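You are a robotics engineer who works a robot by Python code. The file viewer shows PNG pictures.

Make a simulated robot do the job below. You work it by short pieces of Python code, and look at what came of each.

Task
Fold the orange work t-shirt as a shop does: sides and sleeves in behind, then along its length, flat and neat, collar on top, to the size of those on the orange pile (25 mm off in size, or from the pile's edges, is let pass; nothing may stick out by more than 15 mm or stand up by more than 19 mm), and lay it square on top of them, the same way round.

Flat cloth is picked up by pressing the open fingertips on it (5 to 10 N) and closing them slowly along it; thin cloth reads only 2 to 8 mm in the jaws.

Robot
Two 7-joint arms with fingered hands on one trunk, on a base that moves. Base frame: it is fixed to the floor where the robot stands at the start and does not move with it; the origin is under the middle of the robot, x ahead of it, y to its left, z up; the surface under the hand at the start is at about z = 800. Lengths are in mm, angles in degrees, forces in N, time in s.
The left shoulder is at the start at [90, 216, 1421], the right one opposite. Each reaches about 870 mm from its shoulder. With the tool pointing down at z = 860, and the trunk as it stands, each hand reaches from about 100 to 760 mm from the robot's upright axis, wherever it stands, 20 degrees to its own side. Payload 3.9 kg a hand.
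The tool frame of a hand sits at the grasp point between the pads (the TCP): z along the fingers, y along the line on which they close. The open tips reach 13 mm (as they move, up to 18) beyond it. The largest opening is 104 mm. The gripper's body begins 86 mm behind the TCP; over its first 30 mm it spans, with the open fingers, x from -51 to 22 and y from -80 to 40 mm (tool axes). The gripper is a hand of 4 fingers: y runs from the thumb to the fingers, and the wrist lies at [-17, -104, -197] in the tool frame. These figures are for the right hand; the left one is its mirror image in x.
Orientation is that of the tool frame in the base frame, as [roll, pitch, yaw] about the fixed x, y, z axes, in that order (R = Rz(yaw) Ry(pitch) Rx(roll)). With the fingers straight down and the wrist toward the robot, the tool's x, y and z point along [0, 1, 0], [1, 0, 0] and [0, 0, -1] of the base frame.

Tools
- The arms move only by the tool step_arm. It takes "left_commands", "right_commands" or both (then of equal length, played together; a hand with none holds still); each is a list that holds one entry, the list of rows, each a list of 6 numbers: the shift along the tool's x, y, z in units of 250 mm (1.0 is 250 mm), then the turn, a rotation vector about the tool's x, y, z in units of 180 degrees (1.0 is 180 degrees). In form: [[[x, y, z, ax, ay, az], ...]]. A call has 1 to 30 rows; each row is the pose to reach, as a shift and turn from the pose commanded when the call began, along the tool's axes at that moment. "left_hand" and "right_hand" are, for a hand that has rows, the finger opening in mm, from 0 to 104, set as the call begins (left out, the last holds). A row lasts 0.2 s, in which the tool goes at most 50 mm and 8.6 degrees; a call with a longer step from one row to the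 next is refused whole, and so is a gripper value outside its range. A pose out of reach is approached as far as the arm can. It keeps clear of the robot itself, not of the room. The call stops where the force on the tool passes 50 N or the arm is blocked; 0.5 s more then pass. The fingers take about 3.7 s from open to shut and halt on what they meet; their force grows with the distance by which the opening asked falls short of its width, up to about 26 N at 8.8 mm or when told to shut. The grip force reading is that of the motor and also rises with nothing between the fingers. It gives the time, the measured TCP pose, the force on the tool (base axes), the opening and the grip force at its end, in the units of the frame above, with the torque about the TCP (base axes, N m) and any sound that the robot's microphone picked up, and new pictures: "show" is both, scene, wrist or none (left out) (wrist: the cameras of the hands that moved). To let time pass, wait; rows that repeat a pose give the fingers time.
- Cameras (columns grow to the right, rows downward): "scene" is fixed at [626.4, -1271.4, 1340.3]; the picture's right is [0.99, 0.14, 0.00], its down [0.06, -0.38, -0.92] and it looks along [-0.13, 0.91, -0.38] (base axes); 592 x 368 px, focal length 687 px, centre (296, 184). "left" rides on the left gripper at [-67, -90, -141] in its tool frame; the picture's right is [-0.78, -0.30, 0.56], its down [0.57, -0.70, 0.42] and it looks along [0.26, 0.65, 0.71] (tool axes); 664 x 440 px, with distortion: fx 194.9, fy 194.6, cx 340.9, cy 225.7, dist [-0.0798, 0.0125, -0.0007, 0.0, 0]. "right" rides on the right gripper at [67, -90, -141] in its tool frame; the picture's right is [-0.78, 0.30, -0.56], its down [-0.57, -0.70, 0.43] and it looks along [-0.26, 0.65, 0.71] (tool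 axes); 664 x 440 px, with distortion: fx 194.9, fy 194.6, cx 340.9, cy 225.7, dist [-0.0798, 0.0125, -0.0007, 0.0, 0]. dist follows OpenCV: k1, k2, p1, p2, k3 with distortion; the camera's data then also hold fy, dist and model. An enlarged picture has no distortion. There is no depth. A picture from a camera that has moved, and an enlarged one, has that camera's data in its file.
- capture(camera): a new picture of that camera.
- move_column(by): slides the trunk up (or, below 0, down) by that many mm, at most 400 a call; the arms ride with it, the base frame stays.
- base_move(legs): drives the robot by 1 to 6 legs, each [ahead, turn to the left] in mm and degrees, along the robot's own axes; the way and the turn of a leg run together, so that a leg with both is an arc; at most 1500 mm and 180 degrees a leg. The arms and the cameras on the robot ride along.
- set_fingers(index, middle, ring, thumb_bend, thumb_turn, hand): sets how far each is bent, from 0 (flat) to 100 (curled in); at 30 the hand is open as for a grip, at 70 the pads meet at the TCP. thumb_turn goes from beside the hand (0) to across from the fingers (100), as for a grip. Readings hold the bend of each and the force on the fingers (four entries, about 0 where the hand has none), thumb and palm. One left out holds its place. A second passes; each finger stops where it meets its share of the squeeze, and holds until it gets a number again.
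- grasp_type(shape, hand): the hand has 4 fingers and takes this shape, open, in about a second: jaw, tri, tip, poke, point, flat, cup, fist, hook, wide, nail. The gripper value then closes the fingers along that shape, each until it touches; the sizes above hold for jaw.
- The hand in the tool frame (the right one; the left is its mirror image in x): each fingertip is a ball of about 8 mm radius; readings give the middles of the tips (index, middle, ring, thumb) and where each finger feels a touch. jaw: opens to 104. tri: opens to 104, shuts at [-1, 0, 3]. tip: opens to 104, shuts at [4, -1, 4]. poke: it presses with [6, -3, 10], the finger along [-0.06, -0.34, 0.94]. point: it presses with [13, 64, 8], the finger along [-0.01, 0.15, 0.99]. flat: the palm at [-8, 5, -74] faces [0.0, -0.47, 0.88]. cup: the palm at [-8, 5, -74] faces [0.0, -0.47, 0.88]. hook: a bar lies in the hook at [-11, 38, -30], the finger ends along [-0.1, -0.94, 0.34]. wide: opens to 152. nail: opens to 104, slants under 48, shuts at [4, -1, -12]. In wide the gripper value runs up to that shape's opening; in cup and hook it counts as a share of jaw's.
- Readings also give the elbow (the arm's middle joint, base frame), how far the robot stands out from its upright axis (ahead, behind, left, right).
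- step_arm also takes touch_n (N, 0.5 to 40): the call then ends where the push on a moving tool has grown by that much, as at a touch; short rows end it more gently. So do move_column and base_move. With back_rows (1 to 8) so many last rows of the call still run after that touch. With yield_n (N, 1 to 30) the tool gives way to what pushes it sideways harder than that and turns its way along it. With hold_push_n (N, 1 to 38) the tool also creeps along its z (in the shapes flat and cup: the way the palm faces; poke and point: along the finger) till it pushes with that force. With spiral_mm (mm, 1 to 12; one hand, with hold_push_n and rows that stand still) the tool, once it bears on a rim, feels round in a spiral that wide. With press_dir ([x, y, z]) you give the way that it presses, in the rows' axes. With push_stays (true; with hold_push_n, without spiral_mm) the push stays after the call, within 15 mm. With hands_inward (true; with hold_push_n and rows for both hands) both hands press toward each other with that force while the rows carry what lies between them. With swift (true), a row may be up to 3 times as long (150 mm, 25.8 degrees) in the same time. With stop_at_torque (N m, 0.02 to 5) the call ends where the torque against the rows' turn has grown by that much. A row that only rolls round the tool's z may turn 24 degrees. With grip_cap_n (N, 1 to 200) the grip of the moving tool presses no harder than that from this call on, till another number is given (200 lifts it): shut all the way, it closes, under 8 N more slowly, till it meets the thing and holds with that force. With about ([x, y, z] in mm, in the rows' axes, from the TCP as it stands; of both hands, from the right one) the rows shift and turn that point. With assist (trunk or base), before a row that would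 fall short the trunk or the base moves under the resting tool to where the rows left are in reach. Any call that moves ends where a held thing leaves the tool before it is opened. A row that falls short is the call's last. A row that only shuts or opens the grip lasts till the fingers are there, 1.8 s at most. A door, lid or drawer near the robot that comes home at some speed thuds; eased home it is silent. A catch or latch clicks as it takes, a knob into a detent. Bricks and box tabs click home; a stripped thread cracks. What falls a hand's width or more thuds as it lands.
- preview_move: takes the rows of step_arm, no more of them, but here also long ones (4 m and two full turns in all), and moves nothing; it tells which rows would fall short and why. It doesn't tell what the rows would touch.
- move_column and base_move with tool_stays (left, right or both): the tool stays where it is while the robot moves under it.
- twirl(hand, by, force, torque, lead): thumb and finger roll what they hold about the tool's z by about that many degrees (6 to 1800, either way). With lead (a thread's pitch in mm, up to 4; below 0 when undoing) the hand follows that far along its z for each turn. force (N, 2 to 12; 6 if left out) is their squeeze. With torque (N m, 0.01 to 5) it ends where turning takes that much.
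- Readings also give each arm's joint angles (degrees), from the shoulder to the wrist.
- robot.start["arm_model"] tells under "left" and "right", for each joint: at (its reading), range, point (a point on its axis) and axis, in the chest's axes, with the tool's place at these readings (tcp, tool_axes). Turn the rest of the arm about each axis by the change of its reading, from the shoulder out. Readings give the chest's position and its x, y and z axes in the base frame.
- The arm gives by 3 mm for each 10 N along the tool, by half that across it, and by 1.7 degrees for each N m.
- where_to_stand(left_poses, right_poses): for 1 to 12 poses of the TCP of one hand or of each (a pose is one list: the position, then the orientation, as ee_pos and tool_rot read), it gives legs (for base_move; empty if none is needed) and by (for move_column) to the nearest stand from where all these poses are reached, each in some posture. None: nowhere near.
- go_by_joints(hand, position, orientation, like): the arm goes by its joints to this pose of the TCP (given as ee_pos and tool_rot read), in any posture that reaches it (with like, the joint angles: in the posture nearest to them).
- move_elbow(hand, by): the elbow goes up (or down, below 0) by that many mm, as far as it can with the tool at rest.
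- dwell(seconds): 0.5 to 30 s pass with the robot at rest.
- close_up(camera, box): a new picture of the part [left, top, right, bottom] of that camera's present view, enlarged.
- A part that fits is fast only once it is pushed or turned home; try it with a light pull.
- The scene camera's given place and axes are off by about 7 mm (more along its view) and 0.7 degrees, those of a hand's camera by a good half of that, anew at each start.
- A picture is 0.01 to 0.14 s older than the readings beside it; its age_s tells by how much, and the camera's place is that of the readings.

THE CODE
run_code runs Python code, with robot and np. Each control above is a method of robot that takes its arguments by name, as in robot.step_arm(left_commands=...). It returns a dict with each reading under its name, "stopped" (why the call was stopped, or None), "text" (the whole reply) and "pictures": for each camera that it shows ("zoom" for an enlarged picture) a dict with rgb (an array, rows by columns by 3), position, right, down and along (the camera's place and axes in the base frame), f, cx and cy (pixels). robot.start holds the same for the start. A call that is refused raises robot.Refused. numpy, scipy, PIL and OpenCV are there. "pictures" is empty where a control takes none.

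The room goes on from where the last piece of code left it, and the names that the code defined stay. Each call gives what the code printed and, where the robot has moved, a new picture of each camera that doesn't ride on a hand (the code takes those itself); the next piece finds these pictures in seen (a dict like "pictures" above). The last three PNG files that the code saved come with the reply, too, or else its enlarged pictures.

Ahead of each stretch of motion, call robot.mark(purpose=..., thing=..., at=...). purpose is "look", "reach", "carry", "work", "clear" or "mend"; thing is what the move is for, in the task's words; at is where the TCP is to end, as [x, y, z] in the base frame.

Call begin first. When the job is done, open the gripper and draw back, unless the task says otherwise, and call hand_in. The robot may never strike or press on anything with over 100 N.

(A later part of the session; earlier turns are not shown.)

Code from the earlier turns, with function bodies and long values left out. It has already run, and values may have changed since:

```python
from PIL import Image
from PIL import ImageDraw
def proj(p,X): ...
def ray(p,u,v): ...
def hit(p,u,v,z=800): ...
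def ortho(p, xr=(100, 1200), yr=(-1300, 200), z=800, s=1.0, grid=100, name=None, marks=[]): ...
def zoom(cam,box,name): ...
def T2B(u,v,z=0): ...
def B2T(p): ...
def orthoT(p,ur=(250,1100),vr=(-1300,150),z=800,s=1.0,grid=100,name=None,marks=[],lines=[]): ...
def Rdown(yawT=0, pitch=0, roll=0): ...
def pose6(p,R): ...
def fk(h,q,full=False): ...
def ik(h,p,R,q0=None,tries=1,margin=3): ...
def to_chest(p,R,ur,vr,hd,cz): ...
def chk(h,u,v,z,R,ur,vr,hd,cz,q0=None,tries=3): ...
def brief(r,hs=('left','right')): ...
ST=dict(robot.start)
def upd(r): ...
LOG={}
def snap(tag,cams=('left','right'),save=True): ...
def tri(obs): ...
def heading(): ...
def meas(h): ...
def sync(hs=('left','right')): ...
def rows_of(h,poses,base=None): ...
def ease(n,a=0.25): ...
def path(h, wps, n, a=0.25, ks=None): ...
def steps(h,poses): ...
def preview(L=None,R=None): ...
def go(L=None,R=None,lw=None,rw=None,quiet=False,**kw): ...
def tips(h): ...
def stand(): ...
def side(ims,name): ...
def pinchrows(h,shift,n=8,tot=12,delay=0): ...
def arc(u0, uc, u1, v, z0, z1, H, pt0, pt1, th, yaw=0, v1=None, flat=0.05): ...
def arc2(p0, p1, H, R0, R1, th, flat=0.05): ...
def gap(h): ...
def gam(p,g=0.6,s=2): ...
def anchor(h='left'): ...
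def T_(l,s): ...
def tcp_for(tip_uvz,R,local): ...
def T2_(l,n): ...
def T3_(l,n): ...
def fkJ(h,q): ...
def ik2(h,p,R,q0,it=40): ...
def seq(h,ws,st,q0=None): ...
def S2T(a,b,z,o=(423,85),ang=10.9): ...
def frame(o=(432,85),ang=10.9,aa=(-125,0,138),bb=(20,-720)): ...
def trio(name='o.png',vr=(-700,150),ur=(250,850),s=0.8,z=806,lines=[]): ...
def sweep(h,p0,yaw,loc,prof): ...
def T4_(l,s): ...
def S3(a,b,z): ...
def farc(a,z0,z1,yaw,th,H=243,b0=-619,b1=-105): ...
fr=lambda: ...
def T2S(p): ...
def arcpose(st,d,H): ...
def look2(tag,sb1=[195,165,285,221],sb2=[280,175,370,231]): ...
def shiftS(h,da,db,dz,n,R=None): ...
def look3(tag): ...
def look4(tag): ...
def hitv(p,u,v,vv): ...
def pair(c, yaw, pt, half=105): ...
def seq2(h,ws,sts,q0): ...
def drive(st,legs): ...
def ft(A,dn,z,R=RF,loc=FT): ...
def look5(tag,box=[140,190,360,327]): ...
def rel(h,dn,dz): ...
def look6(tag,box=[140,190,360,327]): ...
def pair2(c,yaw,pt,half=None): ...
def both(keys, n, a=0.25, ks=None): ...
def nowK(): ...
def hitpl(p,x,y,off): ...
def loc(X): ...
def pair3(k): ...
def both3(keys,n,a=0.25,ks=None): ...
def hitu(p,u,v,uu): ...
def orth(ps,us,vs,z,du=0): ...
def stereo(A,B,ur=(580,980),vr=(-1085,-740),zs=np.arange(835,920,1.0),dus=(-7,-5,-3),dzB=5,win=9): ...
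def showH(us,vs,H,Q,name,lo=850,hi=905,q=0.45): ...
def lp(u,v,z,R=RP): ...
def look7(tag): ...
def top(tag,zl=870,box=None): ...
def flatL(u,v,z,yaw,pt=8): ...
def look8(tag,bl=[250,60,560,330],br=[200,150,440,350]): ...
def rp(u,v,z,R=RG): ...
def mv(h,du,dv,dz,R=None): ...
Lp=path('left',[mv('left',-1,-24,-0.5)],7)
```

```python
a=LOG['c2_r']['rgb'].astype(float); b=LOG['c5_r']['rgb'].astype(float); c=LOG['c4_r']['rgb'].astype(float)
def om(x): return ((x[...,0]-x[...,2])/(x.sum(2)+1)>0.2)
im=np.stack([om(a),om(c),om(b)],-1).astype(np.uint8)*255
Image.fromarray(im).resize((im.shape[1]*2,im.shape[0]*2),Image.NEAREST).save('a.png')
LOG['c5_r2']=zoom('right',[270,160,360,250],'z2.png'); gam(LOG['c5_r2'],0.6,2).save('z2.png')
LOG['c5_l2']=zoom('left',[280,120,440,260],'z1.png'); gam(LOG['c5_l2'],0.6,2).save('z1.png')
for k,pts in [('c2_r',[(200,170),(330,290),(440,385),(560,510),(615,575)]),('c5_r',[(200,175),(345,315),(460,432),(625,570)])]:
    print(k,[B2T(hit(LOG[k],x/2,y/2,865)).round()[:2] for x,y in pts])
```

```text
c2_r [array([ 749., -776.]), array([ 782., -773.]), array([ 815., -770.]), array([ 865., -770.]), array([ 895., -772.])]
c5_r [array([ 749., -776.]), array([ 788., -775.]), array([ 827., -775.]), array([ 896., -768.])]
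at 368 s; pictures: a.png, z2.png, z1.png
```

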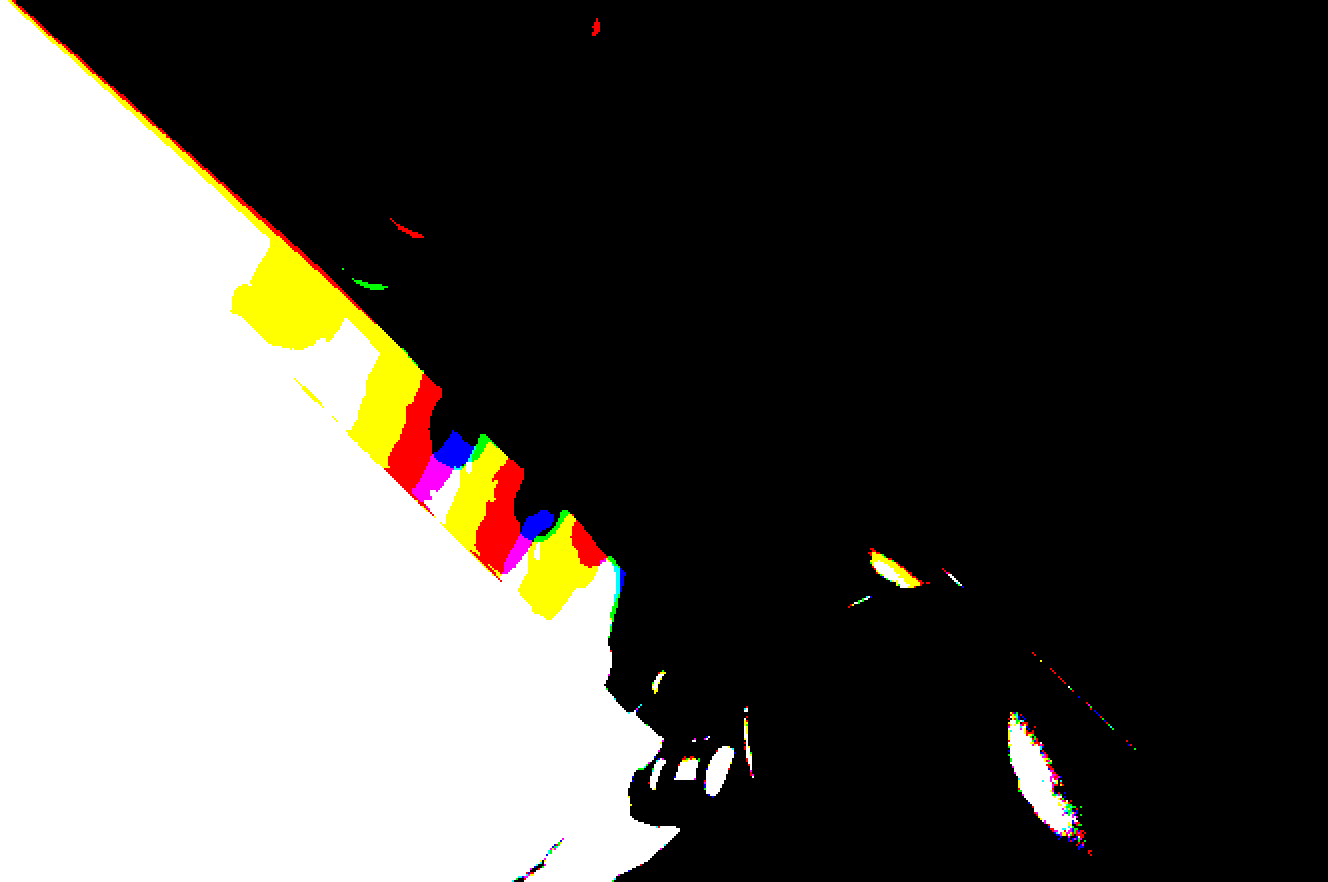

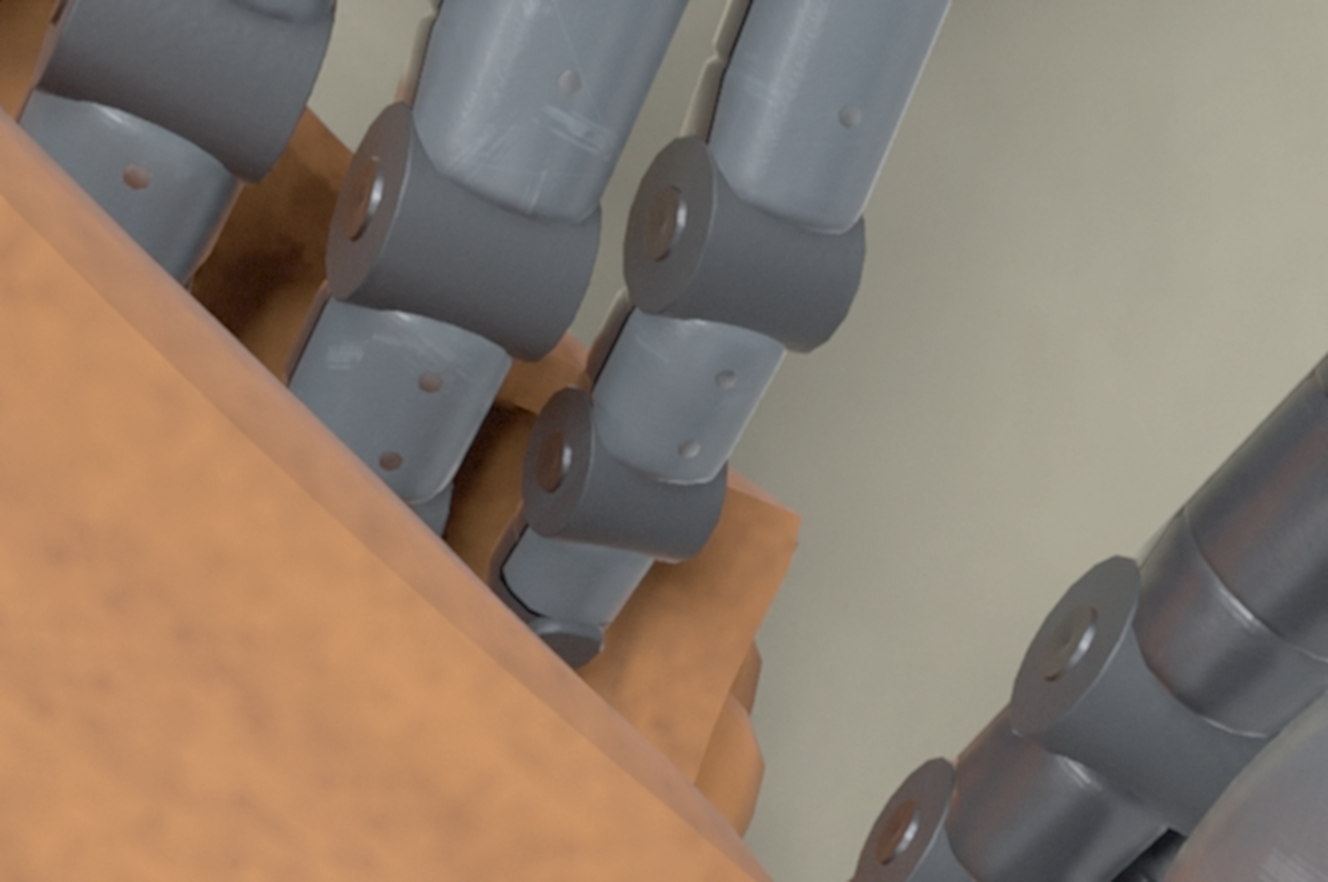

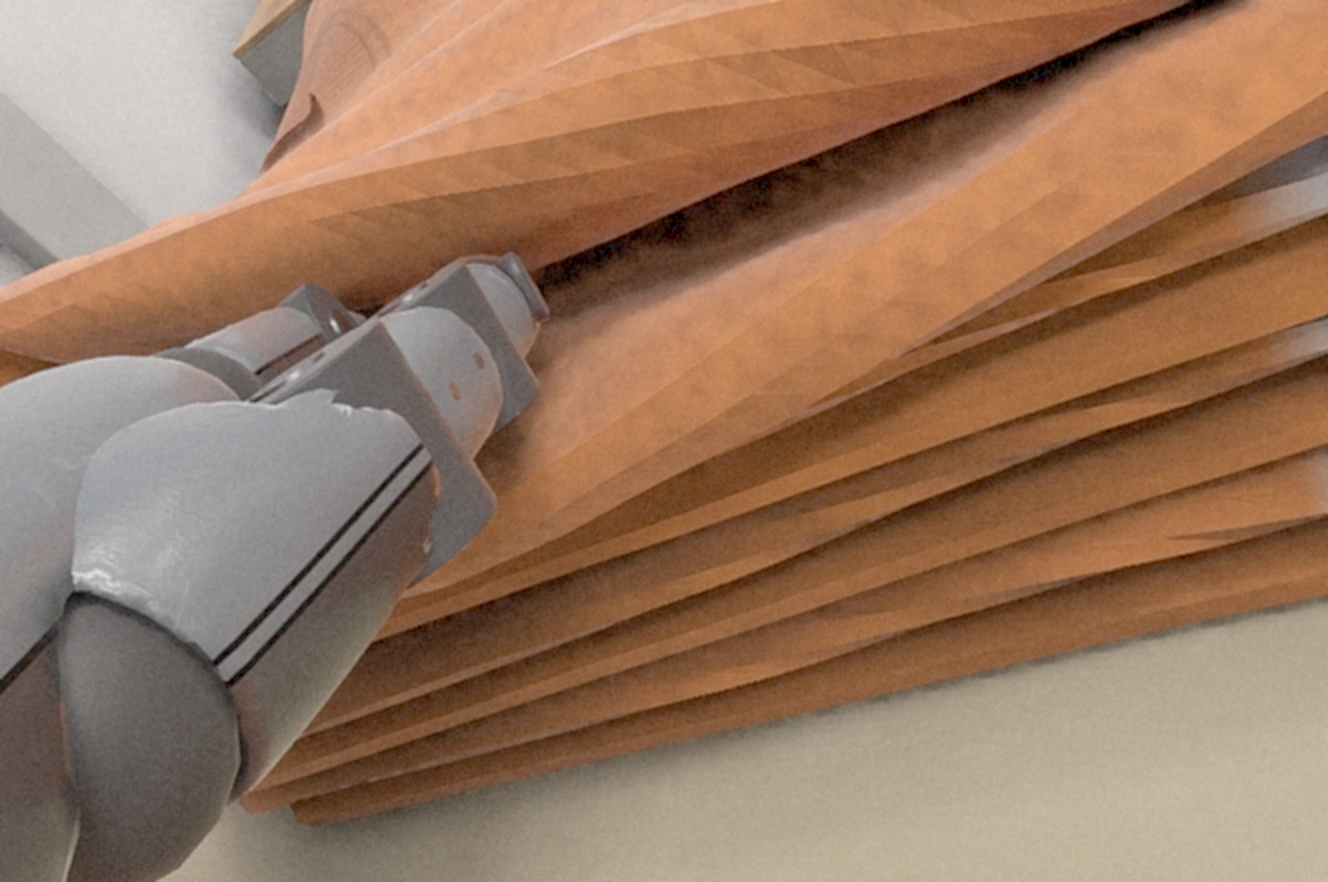

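```python
ks=list(LOG.keys()); print(ks[-110:])
tops=[k[:-3] for k in ks if k.endswith('_lf')]; print(tops)
t=tops[-1]
box=[[(600,-783),(950,-783),(950,-1056),(600,-1056),(600,-783)]]
side([orthoT(LOG[t+'_left'],ur=(540,1020),vr=(-1130,-730),z=872,s=2.2,grid=25,lines=box),orthoT(LOG[t+'_right'],ur=(540,1020),vr=(-1130,-730),z=877,s=2.2,grid=25,lines=box)],'o.png')
side([gam(LOG[t+'_left'],0.8,1.5),gam(LOG[t+'_right'],0.8,1.5)],'a.png')
print(B2T(LOG[t+'_left']['position']),B2T(LOG[t+'_right']['position']))
```

```text
['83_left', '83_right', '83_s', '84_left', '84_right', '84_s', '85_left', '85_right', '85_s', '86_left', '86_right', '88_left', '88_right', '88_s', '88_s2', '92_left', '92_right', '93_l', '93_r', '94_left', '94_right', '95_left', '95_right', '95_l', '95_r', '97_left', '97_right', '97_l', '97_r', '98_left', '98_right', '98_l', '98_r', '100_left', '100_right', '100_l', '100_r', '101_left', '101_right', '101_l', '101_r', '102_lf', '102_lm', '102_ln', '102_rf', '102_rm', '102_rn', '105_left', '105_right', '105_l', '105_r', '106_left', '106_right', '106_l', '106_r', '107_l', '107_r', '109_left', '109_right', '109_l', '109_r', '110_l0', '110_left', '110_right', '110_l', '110_r', '111_left', '111_right', '111_lf', '111_lm', '111_rf', '111_rm', '115_left', '115_right', '115_l', '115_r', '118_left', '118_right', '118_l', '118_r', '119_left', '119_right', '119_l', '119_r', 'c0_left', 'c0_right', 'c0_l', 'c0_r', 'c1_left', 'c1_right', 'c1_l', 'c1_r', 'c2_left', 'c2_right', 'c2_l', 'c2_r', 'c3_left', 'c3_right', 'c3_l', 'c3_r', 'c4_left', 'c4_right', 'c4_l', 'c4_r', 'c5_left', 'c5_right', 'c5_l', 'c5_r', 'c5_r2', 'c5_l2']
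['102', '111']
[ 732.93070638 -772.39842028 1147.8       ] [  733.82290542 -1069.73732453  1153.1       ]
at 368 s; pictures: o.png, a.png
```

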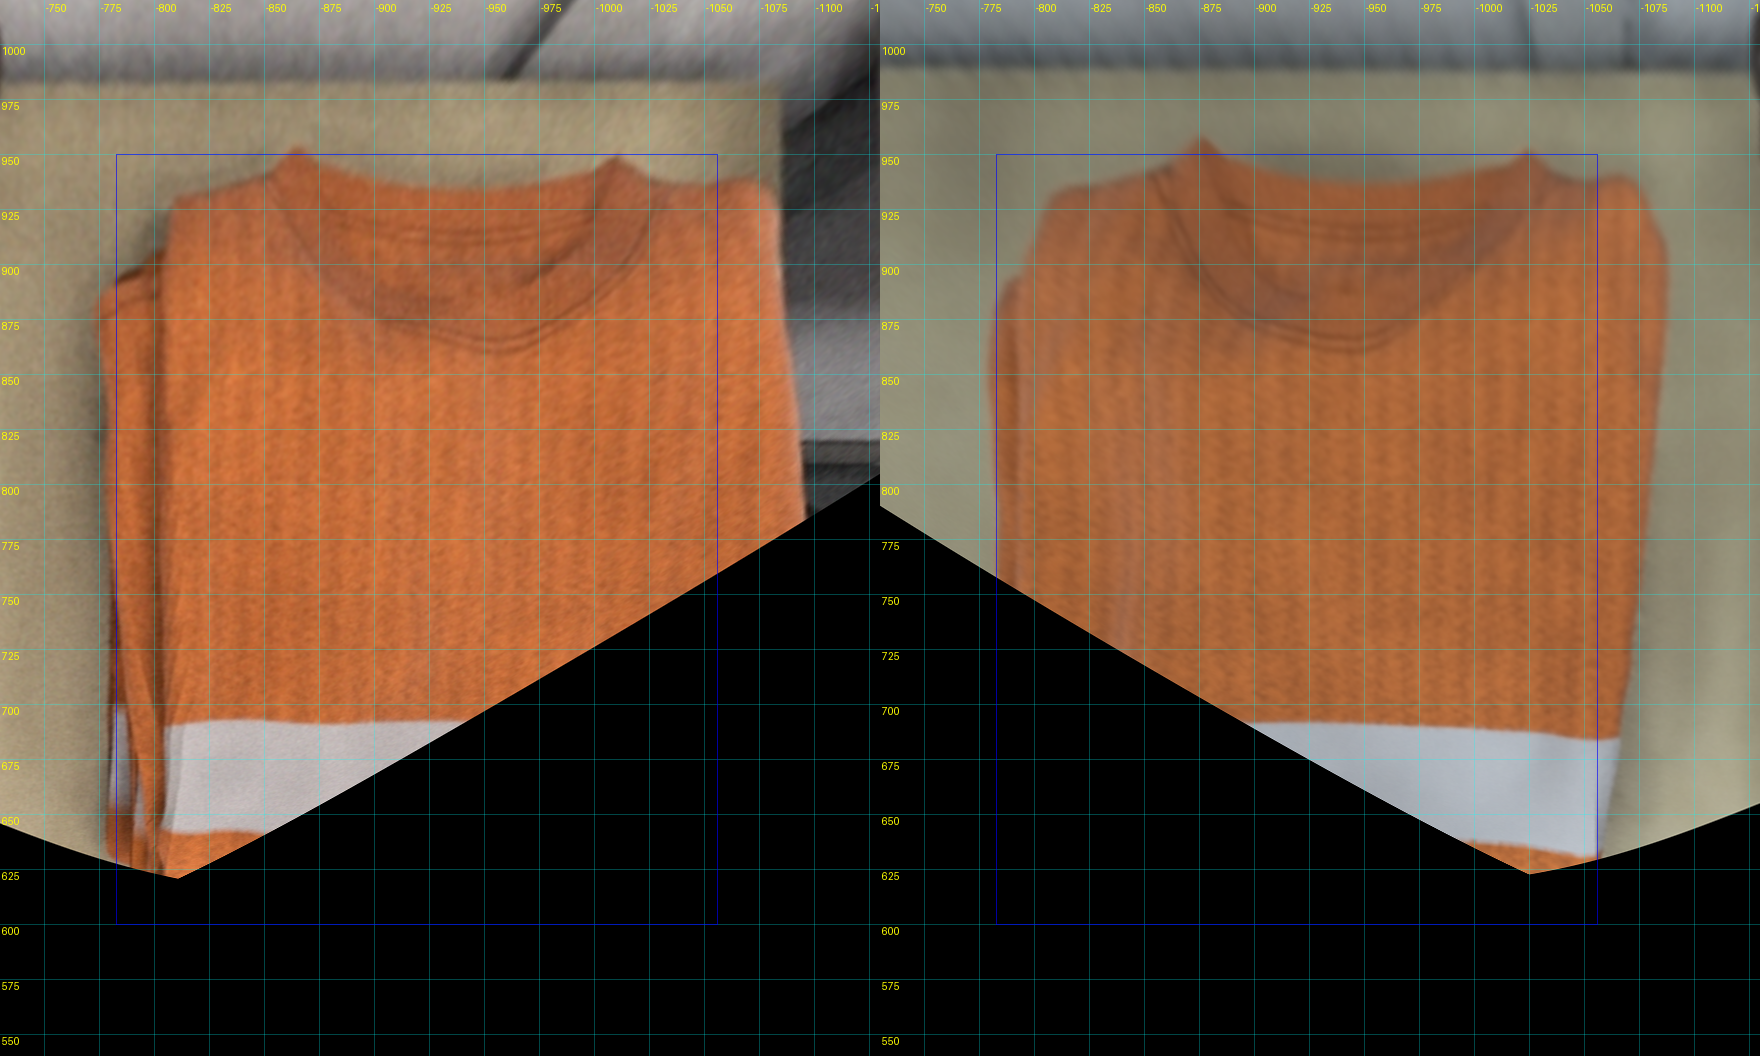

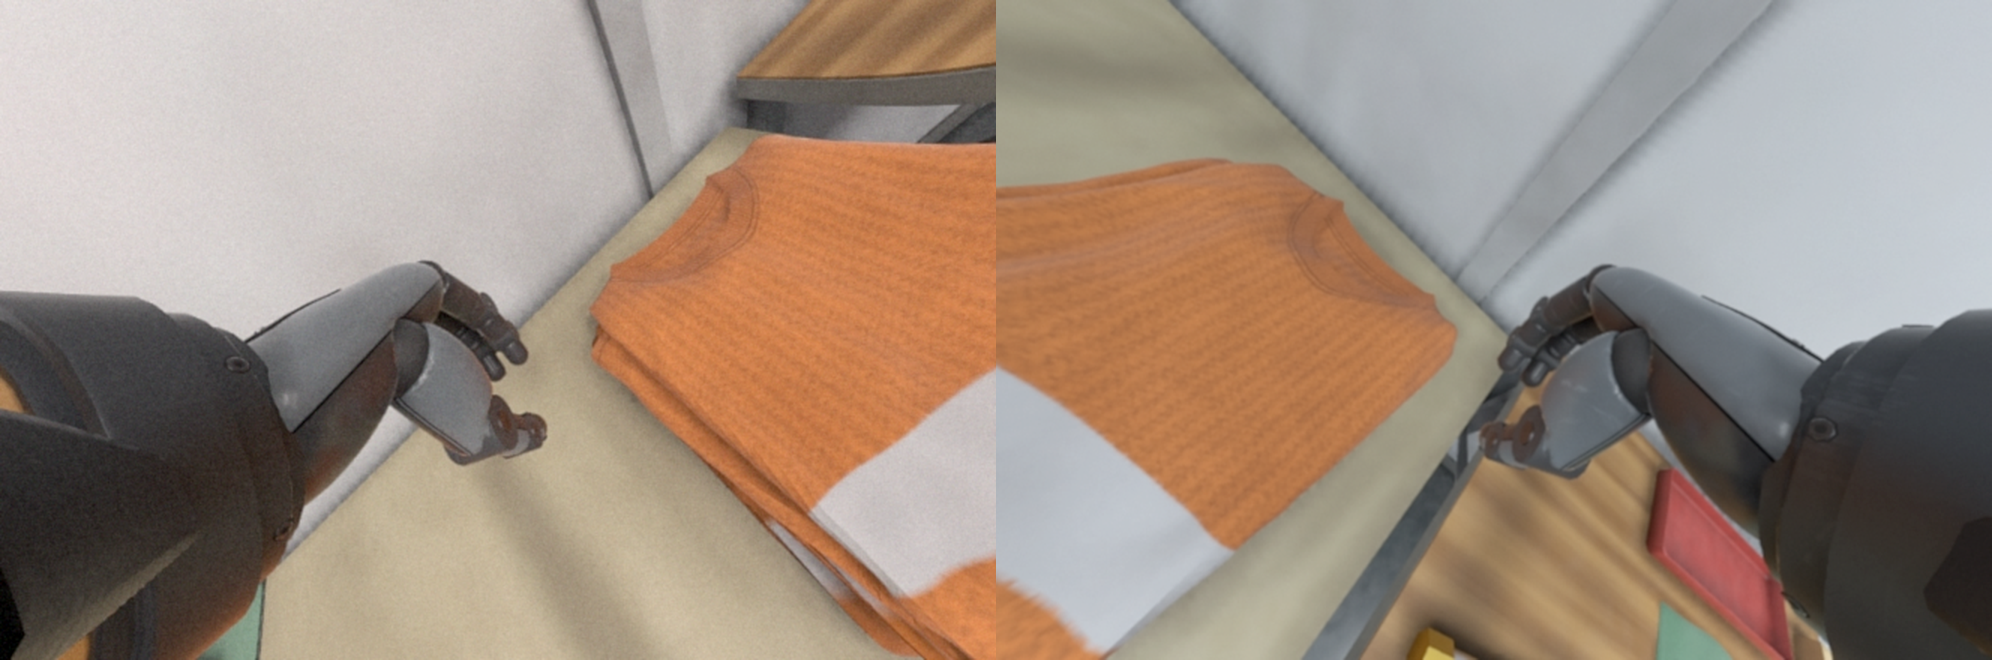

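```python
def sheet(keys,name,cols=3,s=1.0,g=0.7):
    ims=[gam(LOG[k],g,s) for k in keys]; w=max(i.width for i in ims); h=max(i.height for i in ims)
    S=Image.new('RGB',(w*cols,h*((len(ims)+cols-1)//cols)))
    for n,(k,i) in enumerate(zip(keys,ims)):
        d=ImageDraw.Draw(i); d.text((4,4),k+' '+str(B2T(LOG[k]['position']).round()),fill=(255,0,0)); S.paste(i,((n%cols)*w,(n//cols)*h))
    S.save(name)
print(ks[-190:-110])
sheet(['92_right','93_r','94_right','95_r','97_r','98_r','100_r','101_r','105_r'],'a.png')
sheet(['106_r','107_r','109_r','110_r','115_r','118_r','102_rf','102_rm','102_rn'],'z1.png')
sheet(['92_left','93_l','94_left','95_l','97_l','98_l','100_l','101_l','105_l'],'z2.png')
```

```text
['21_right', '22_left', '22_right', '23_left', '23_right', '24_left', '24_right', '25_left', '25_right', '25_zl', '25_zr', '25_zs', '26_zl', '26_zr', '27_left', '27_right', '27_zl', '27_zr', '28_zr', '28_zl', '29_right', '30_zs', '30_zl', '31_left', '31_right', '31_pile', '32_left', '32_right', '33_left', '33_right', '34_left', '34_right', '34_pile', '35_left', '35_right', '36_left', '36_right', '36_zs', '53_left', '53_right', '54_s1', '54_s2', '54_l', '54_r', '57_left', '57_right', '58_left', '58_right', '59_left', '59_right', '60_l', '60_r', '60_r2', '61_left', '61_right', '62_left', '62_right', '63_left', '63_right', '64_left', '64_right', '65_left', '65_right', '67_left', '67_right', '68_left', '68_right', '68_s', '68_zl', '68_zr', '68_pile', '72_s', '77_left', '77_right', '78_zr', '80_left', '80_right', '82_left', '82_right', '82_s']
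at 368 s; pictures: a.png, z1.png, z2.png
```

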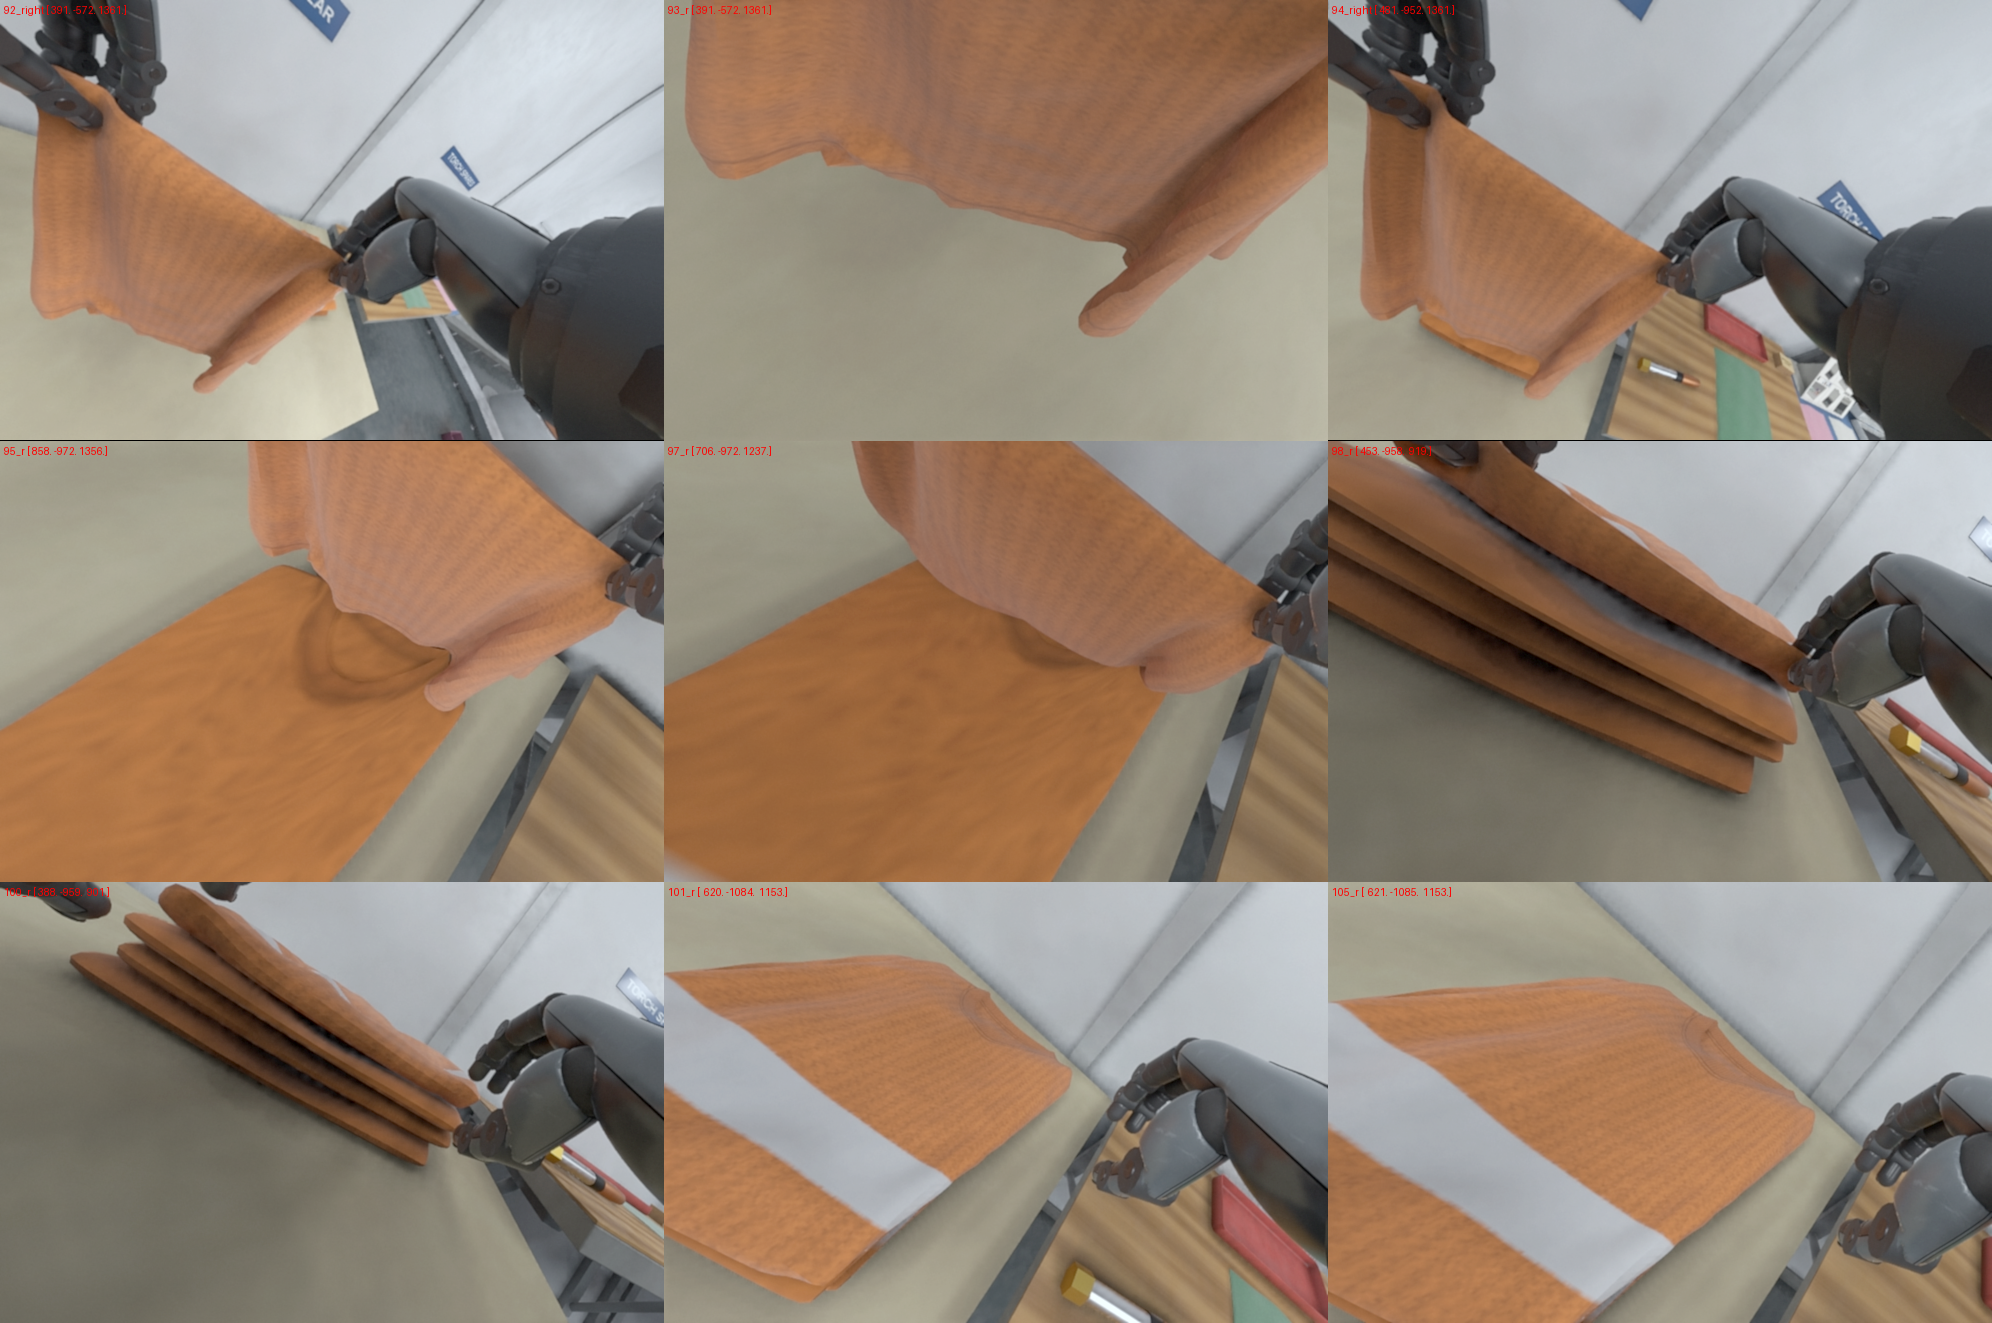

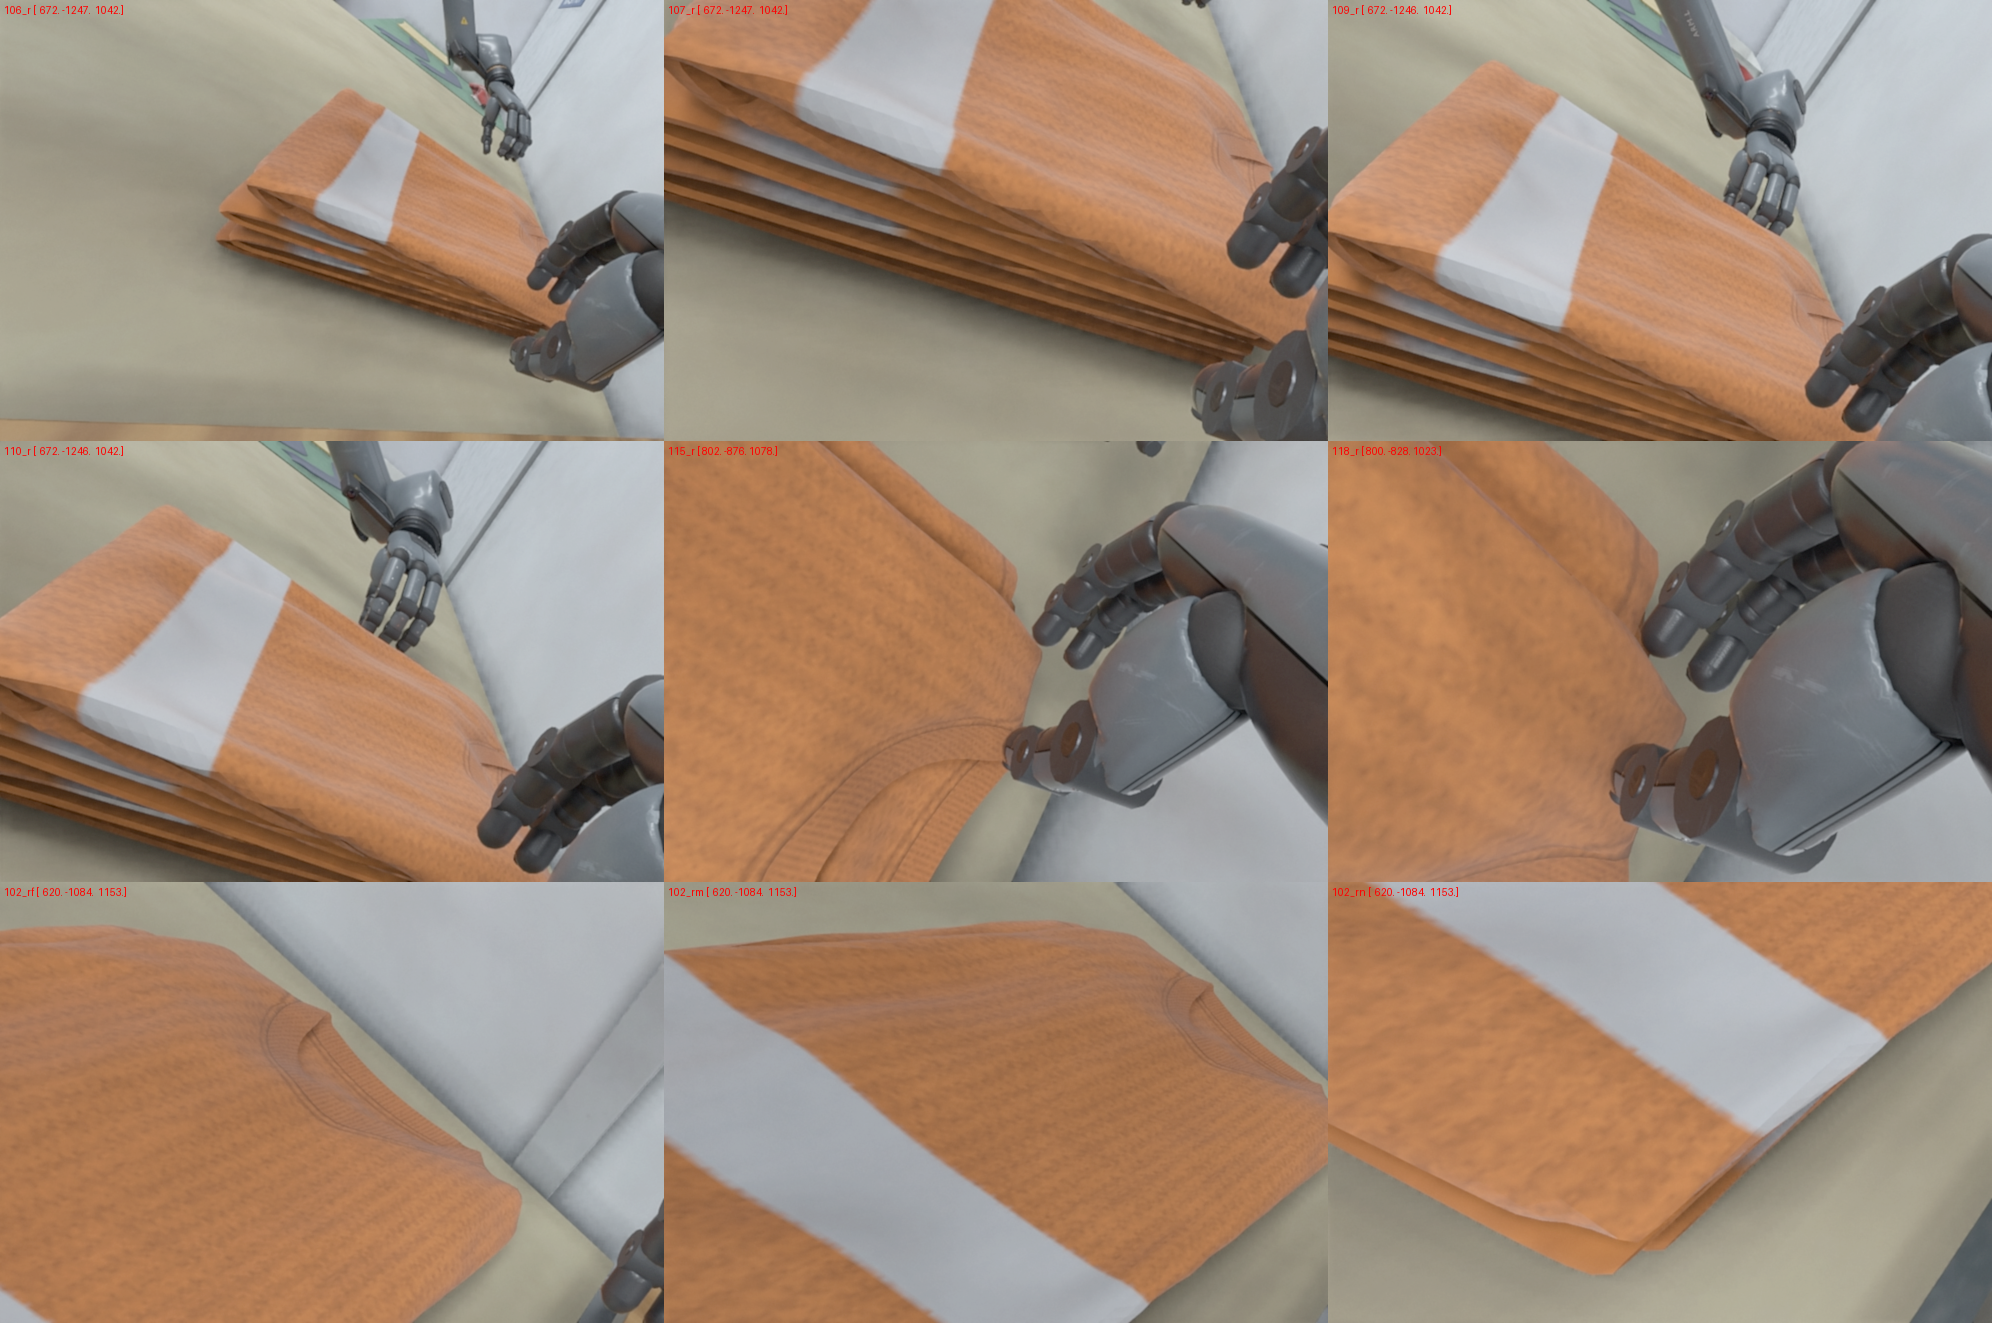

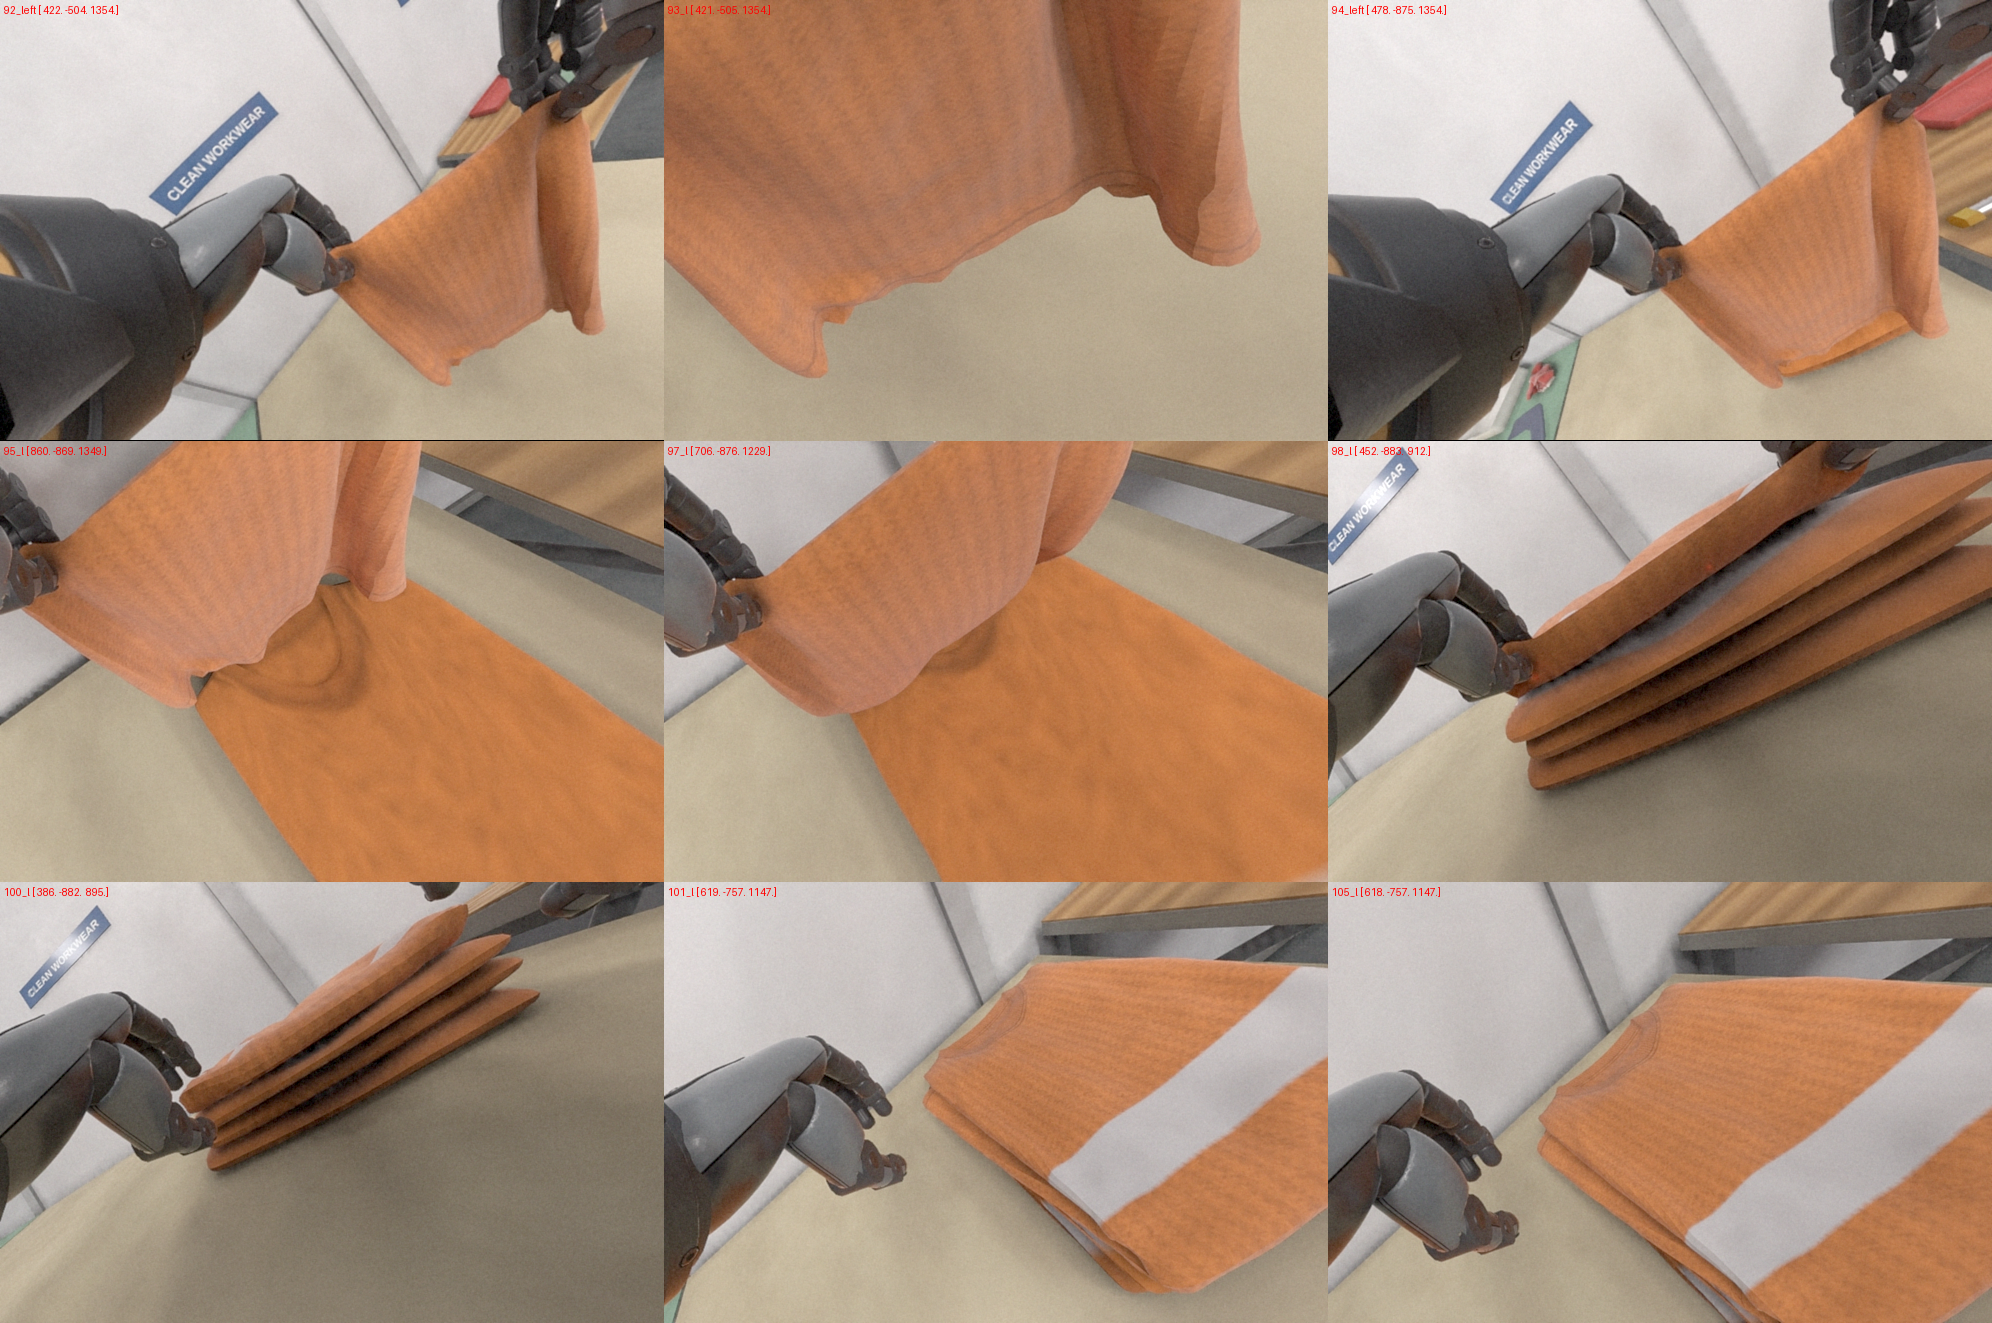

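```python
Lp=path('left',[flatL(852,-806,863,-64),flatL(852,-797,874,-64),flatL(845,-750,900,-64),flatL(835,-715,925,-64)],12,ks=np.array([0,0.25,0.42,0.75,1]))
preview(Lp,None)
r=go(Lp,None)
print(tips('left'),gap('right'))
look8('c6',br=[200,60,480,300])
```

```text
L steps [20.5  0. ]
every row is in reach
left fingertips at the last pose, as now bent (base frame): [[586.0, -904.0, 929.0], [615.0, -911.0, 925.0], [640.0, -895.0, 928.0], [554.0, -868.0, 945.0]]
t 371.0 stopped None robot [-58.1, -932.6, -3.2] chest z 1230.2
  left uvz [ 779.8 -627.4  890.6] rot [171.9, 0.0, 10.5] F [0.1, -0.6, 0.1] w 96.0 g 0.0 q [36.5, 22.1, 0.3, 55.8, -114.9, 84.0, 100.6]
  >> ["left joints allow a turn about the tool's z of: [40.0, -70.0]"]
[[ 804.9 -715.4  929.2]
 [ 833.9 -714.7  924.6]
 [ 855.2 -693.6  928.4]
 [ 764.1 -689.   944.5]] [14.6, 14.3, 29.5]
at 371 s; pictures: scene, a.png, z1.png, z2.png
```

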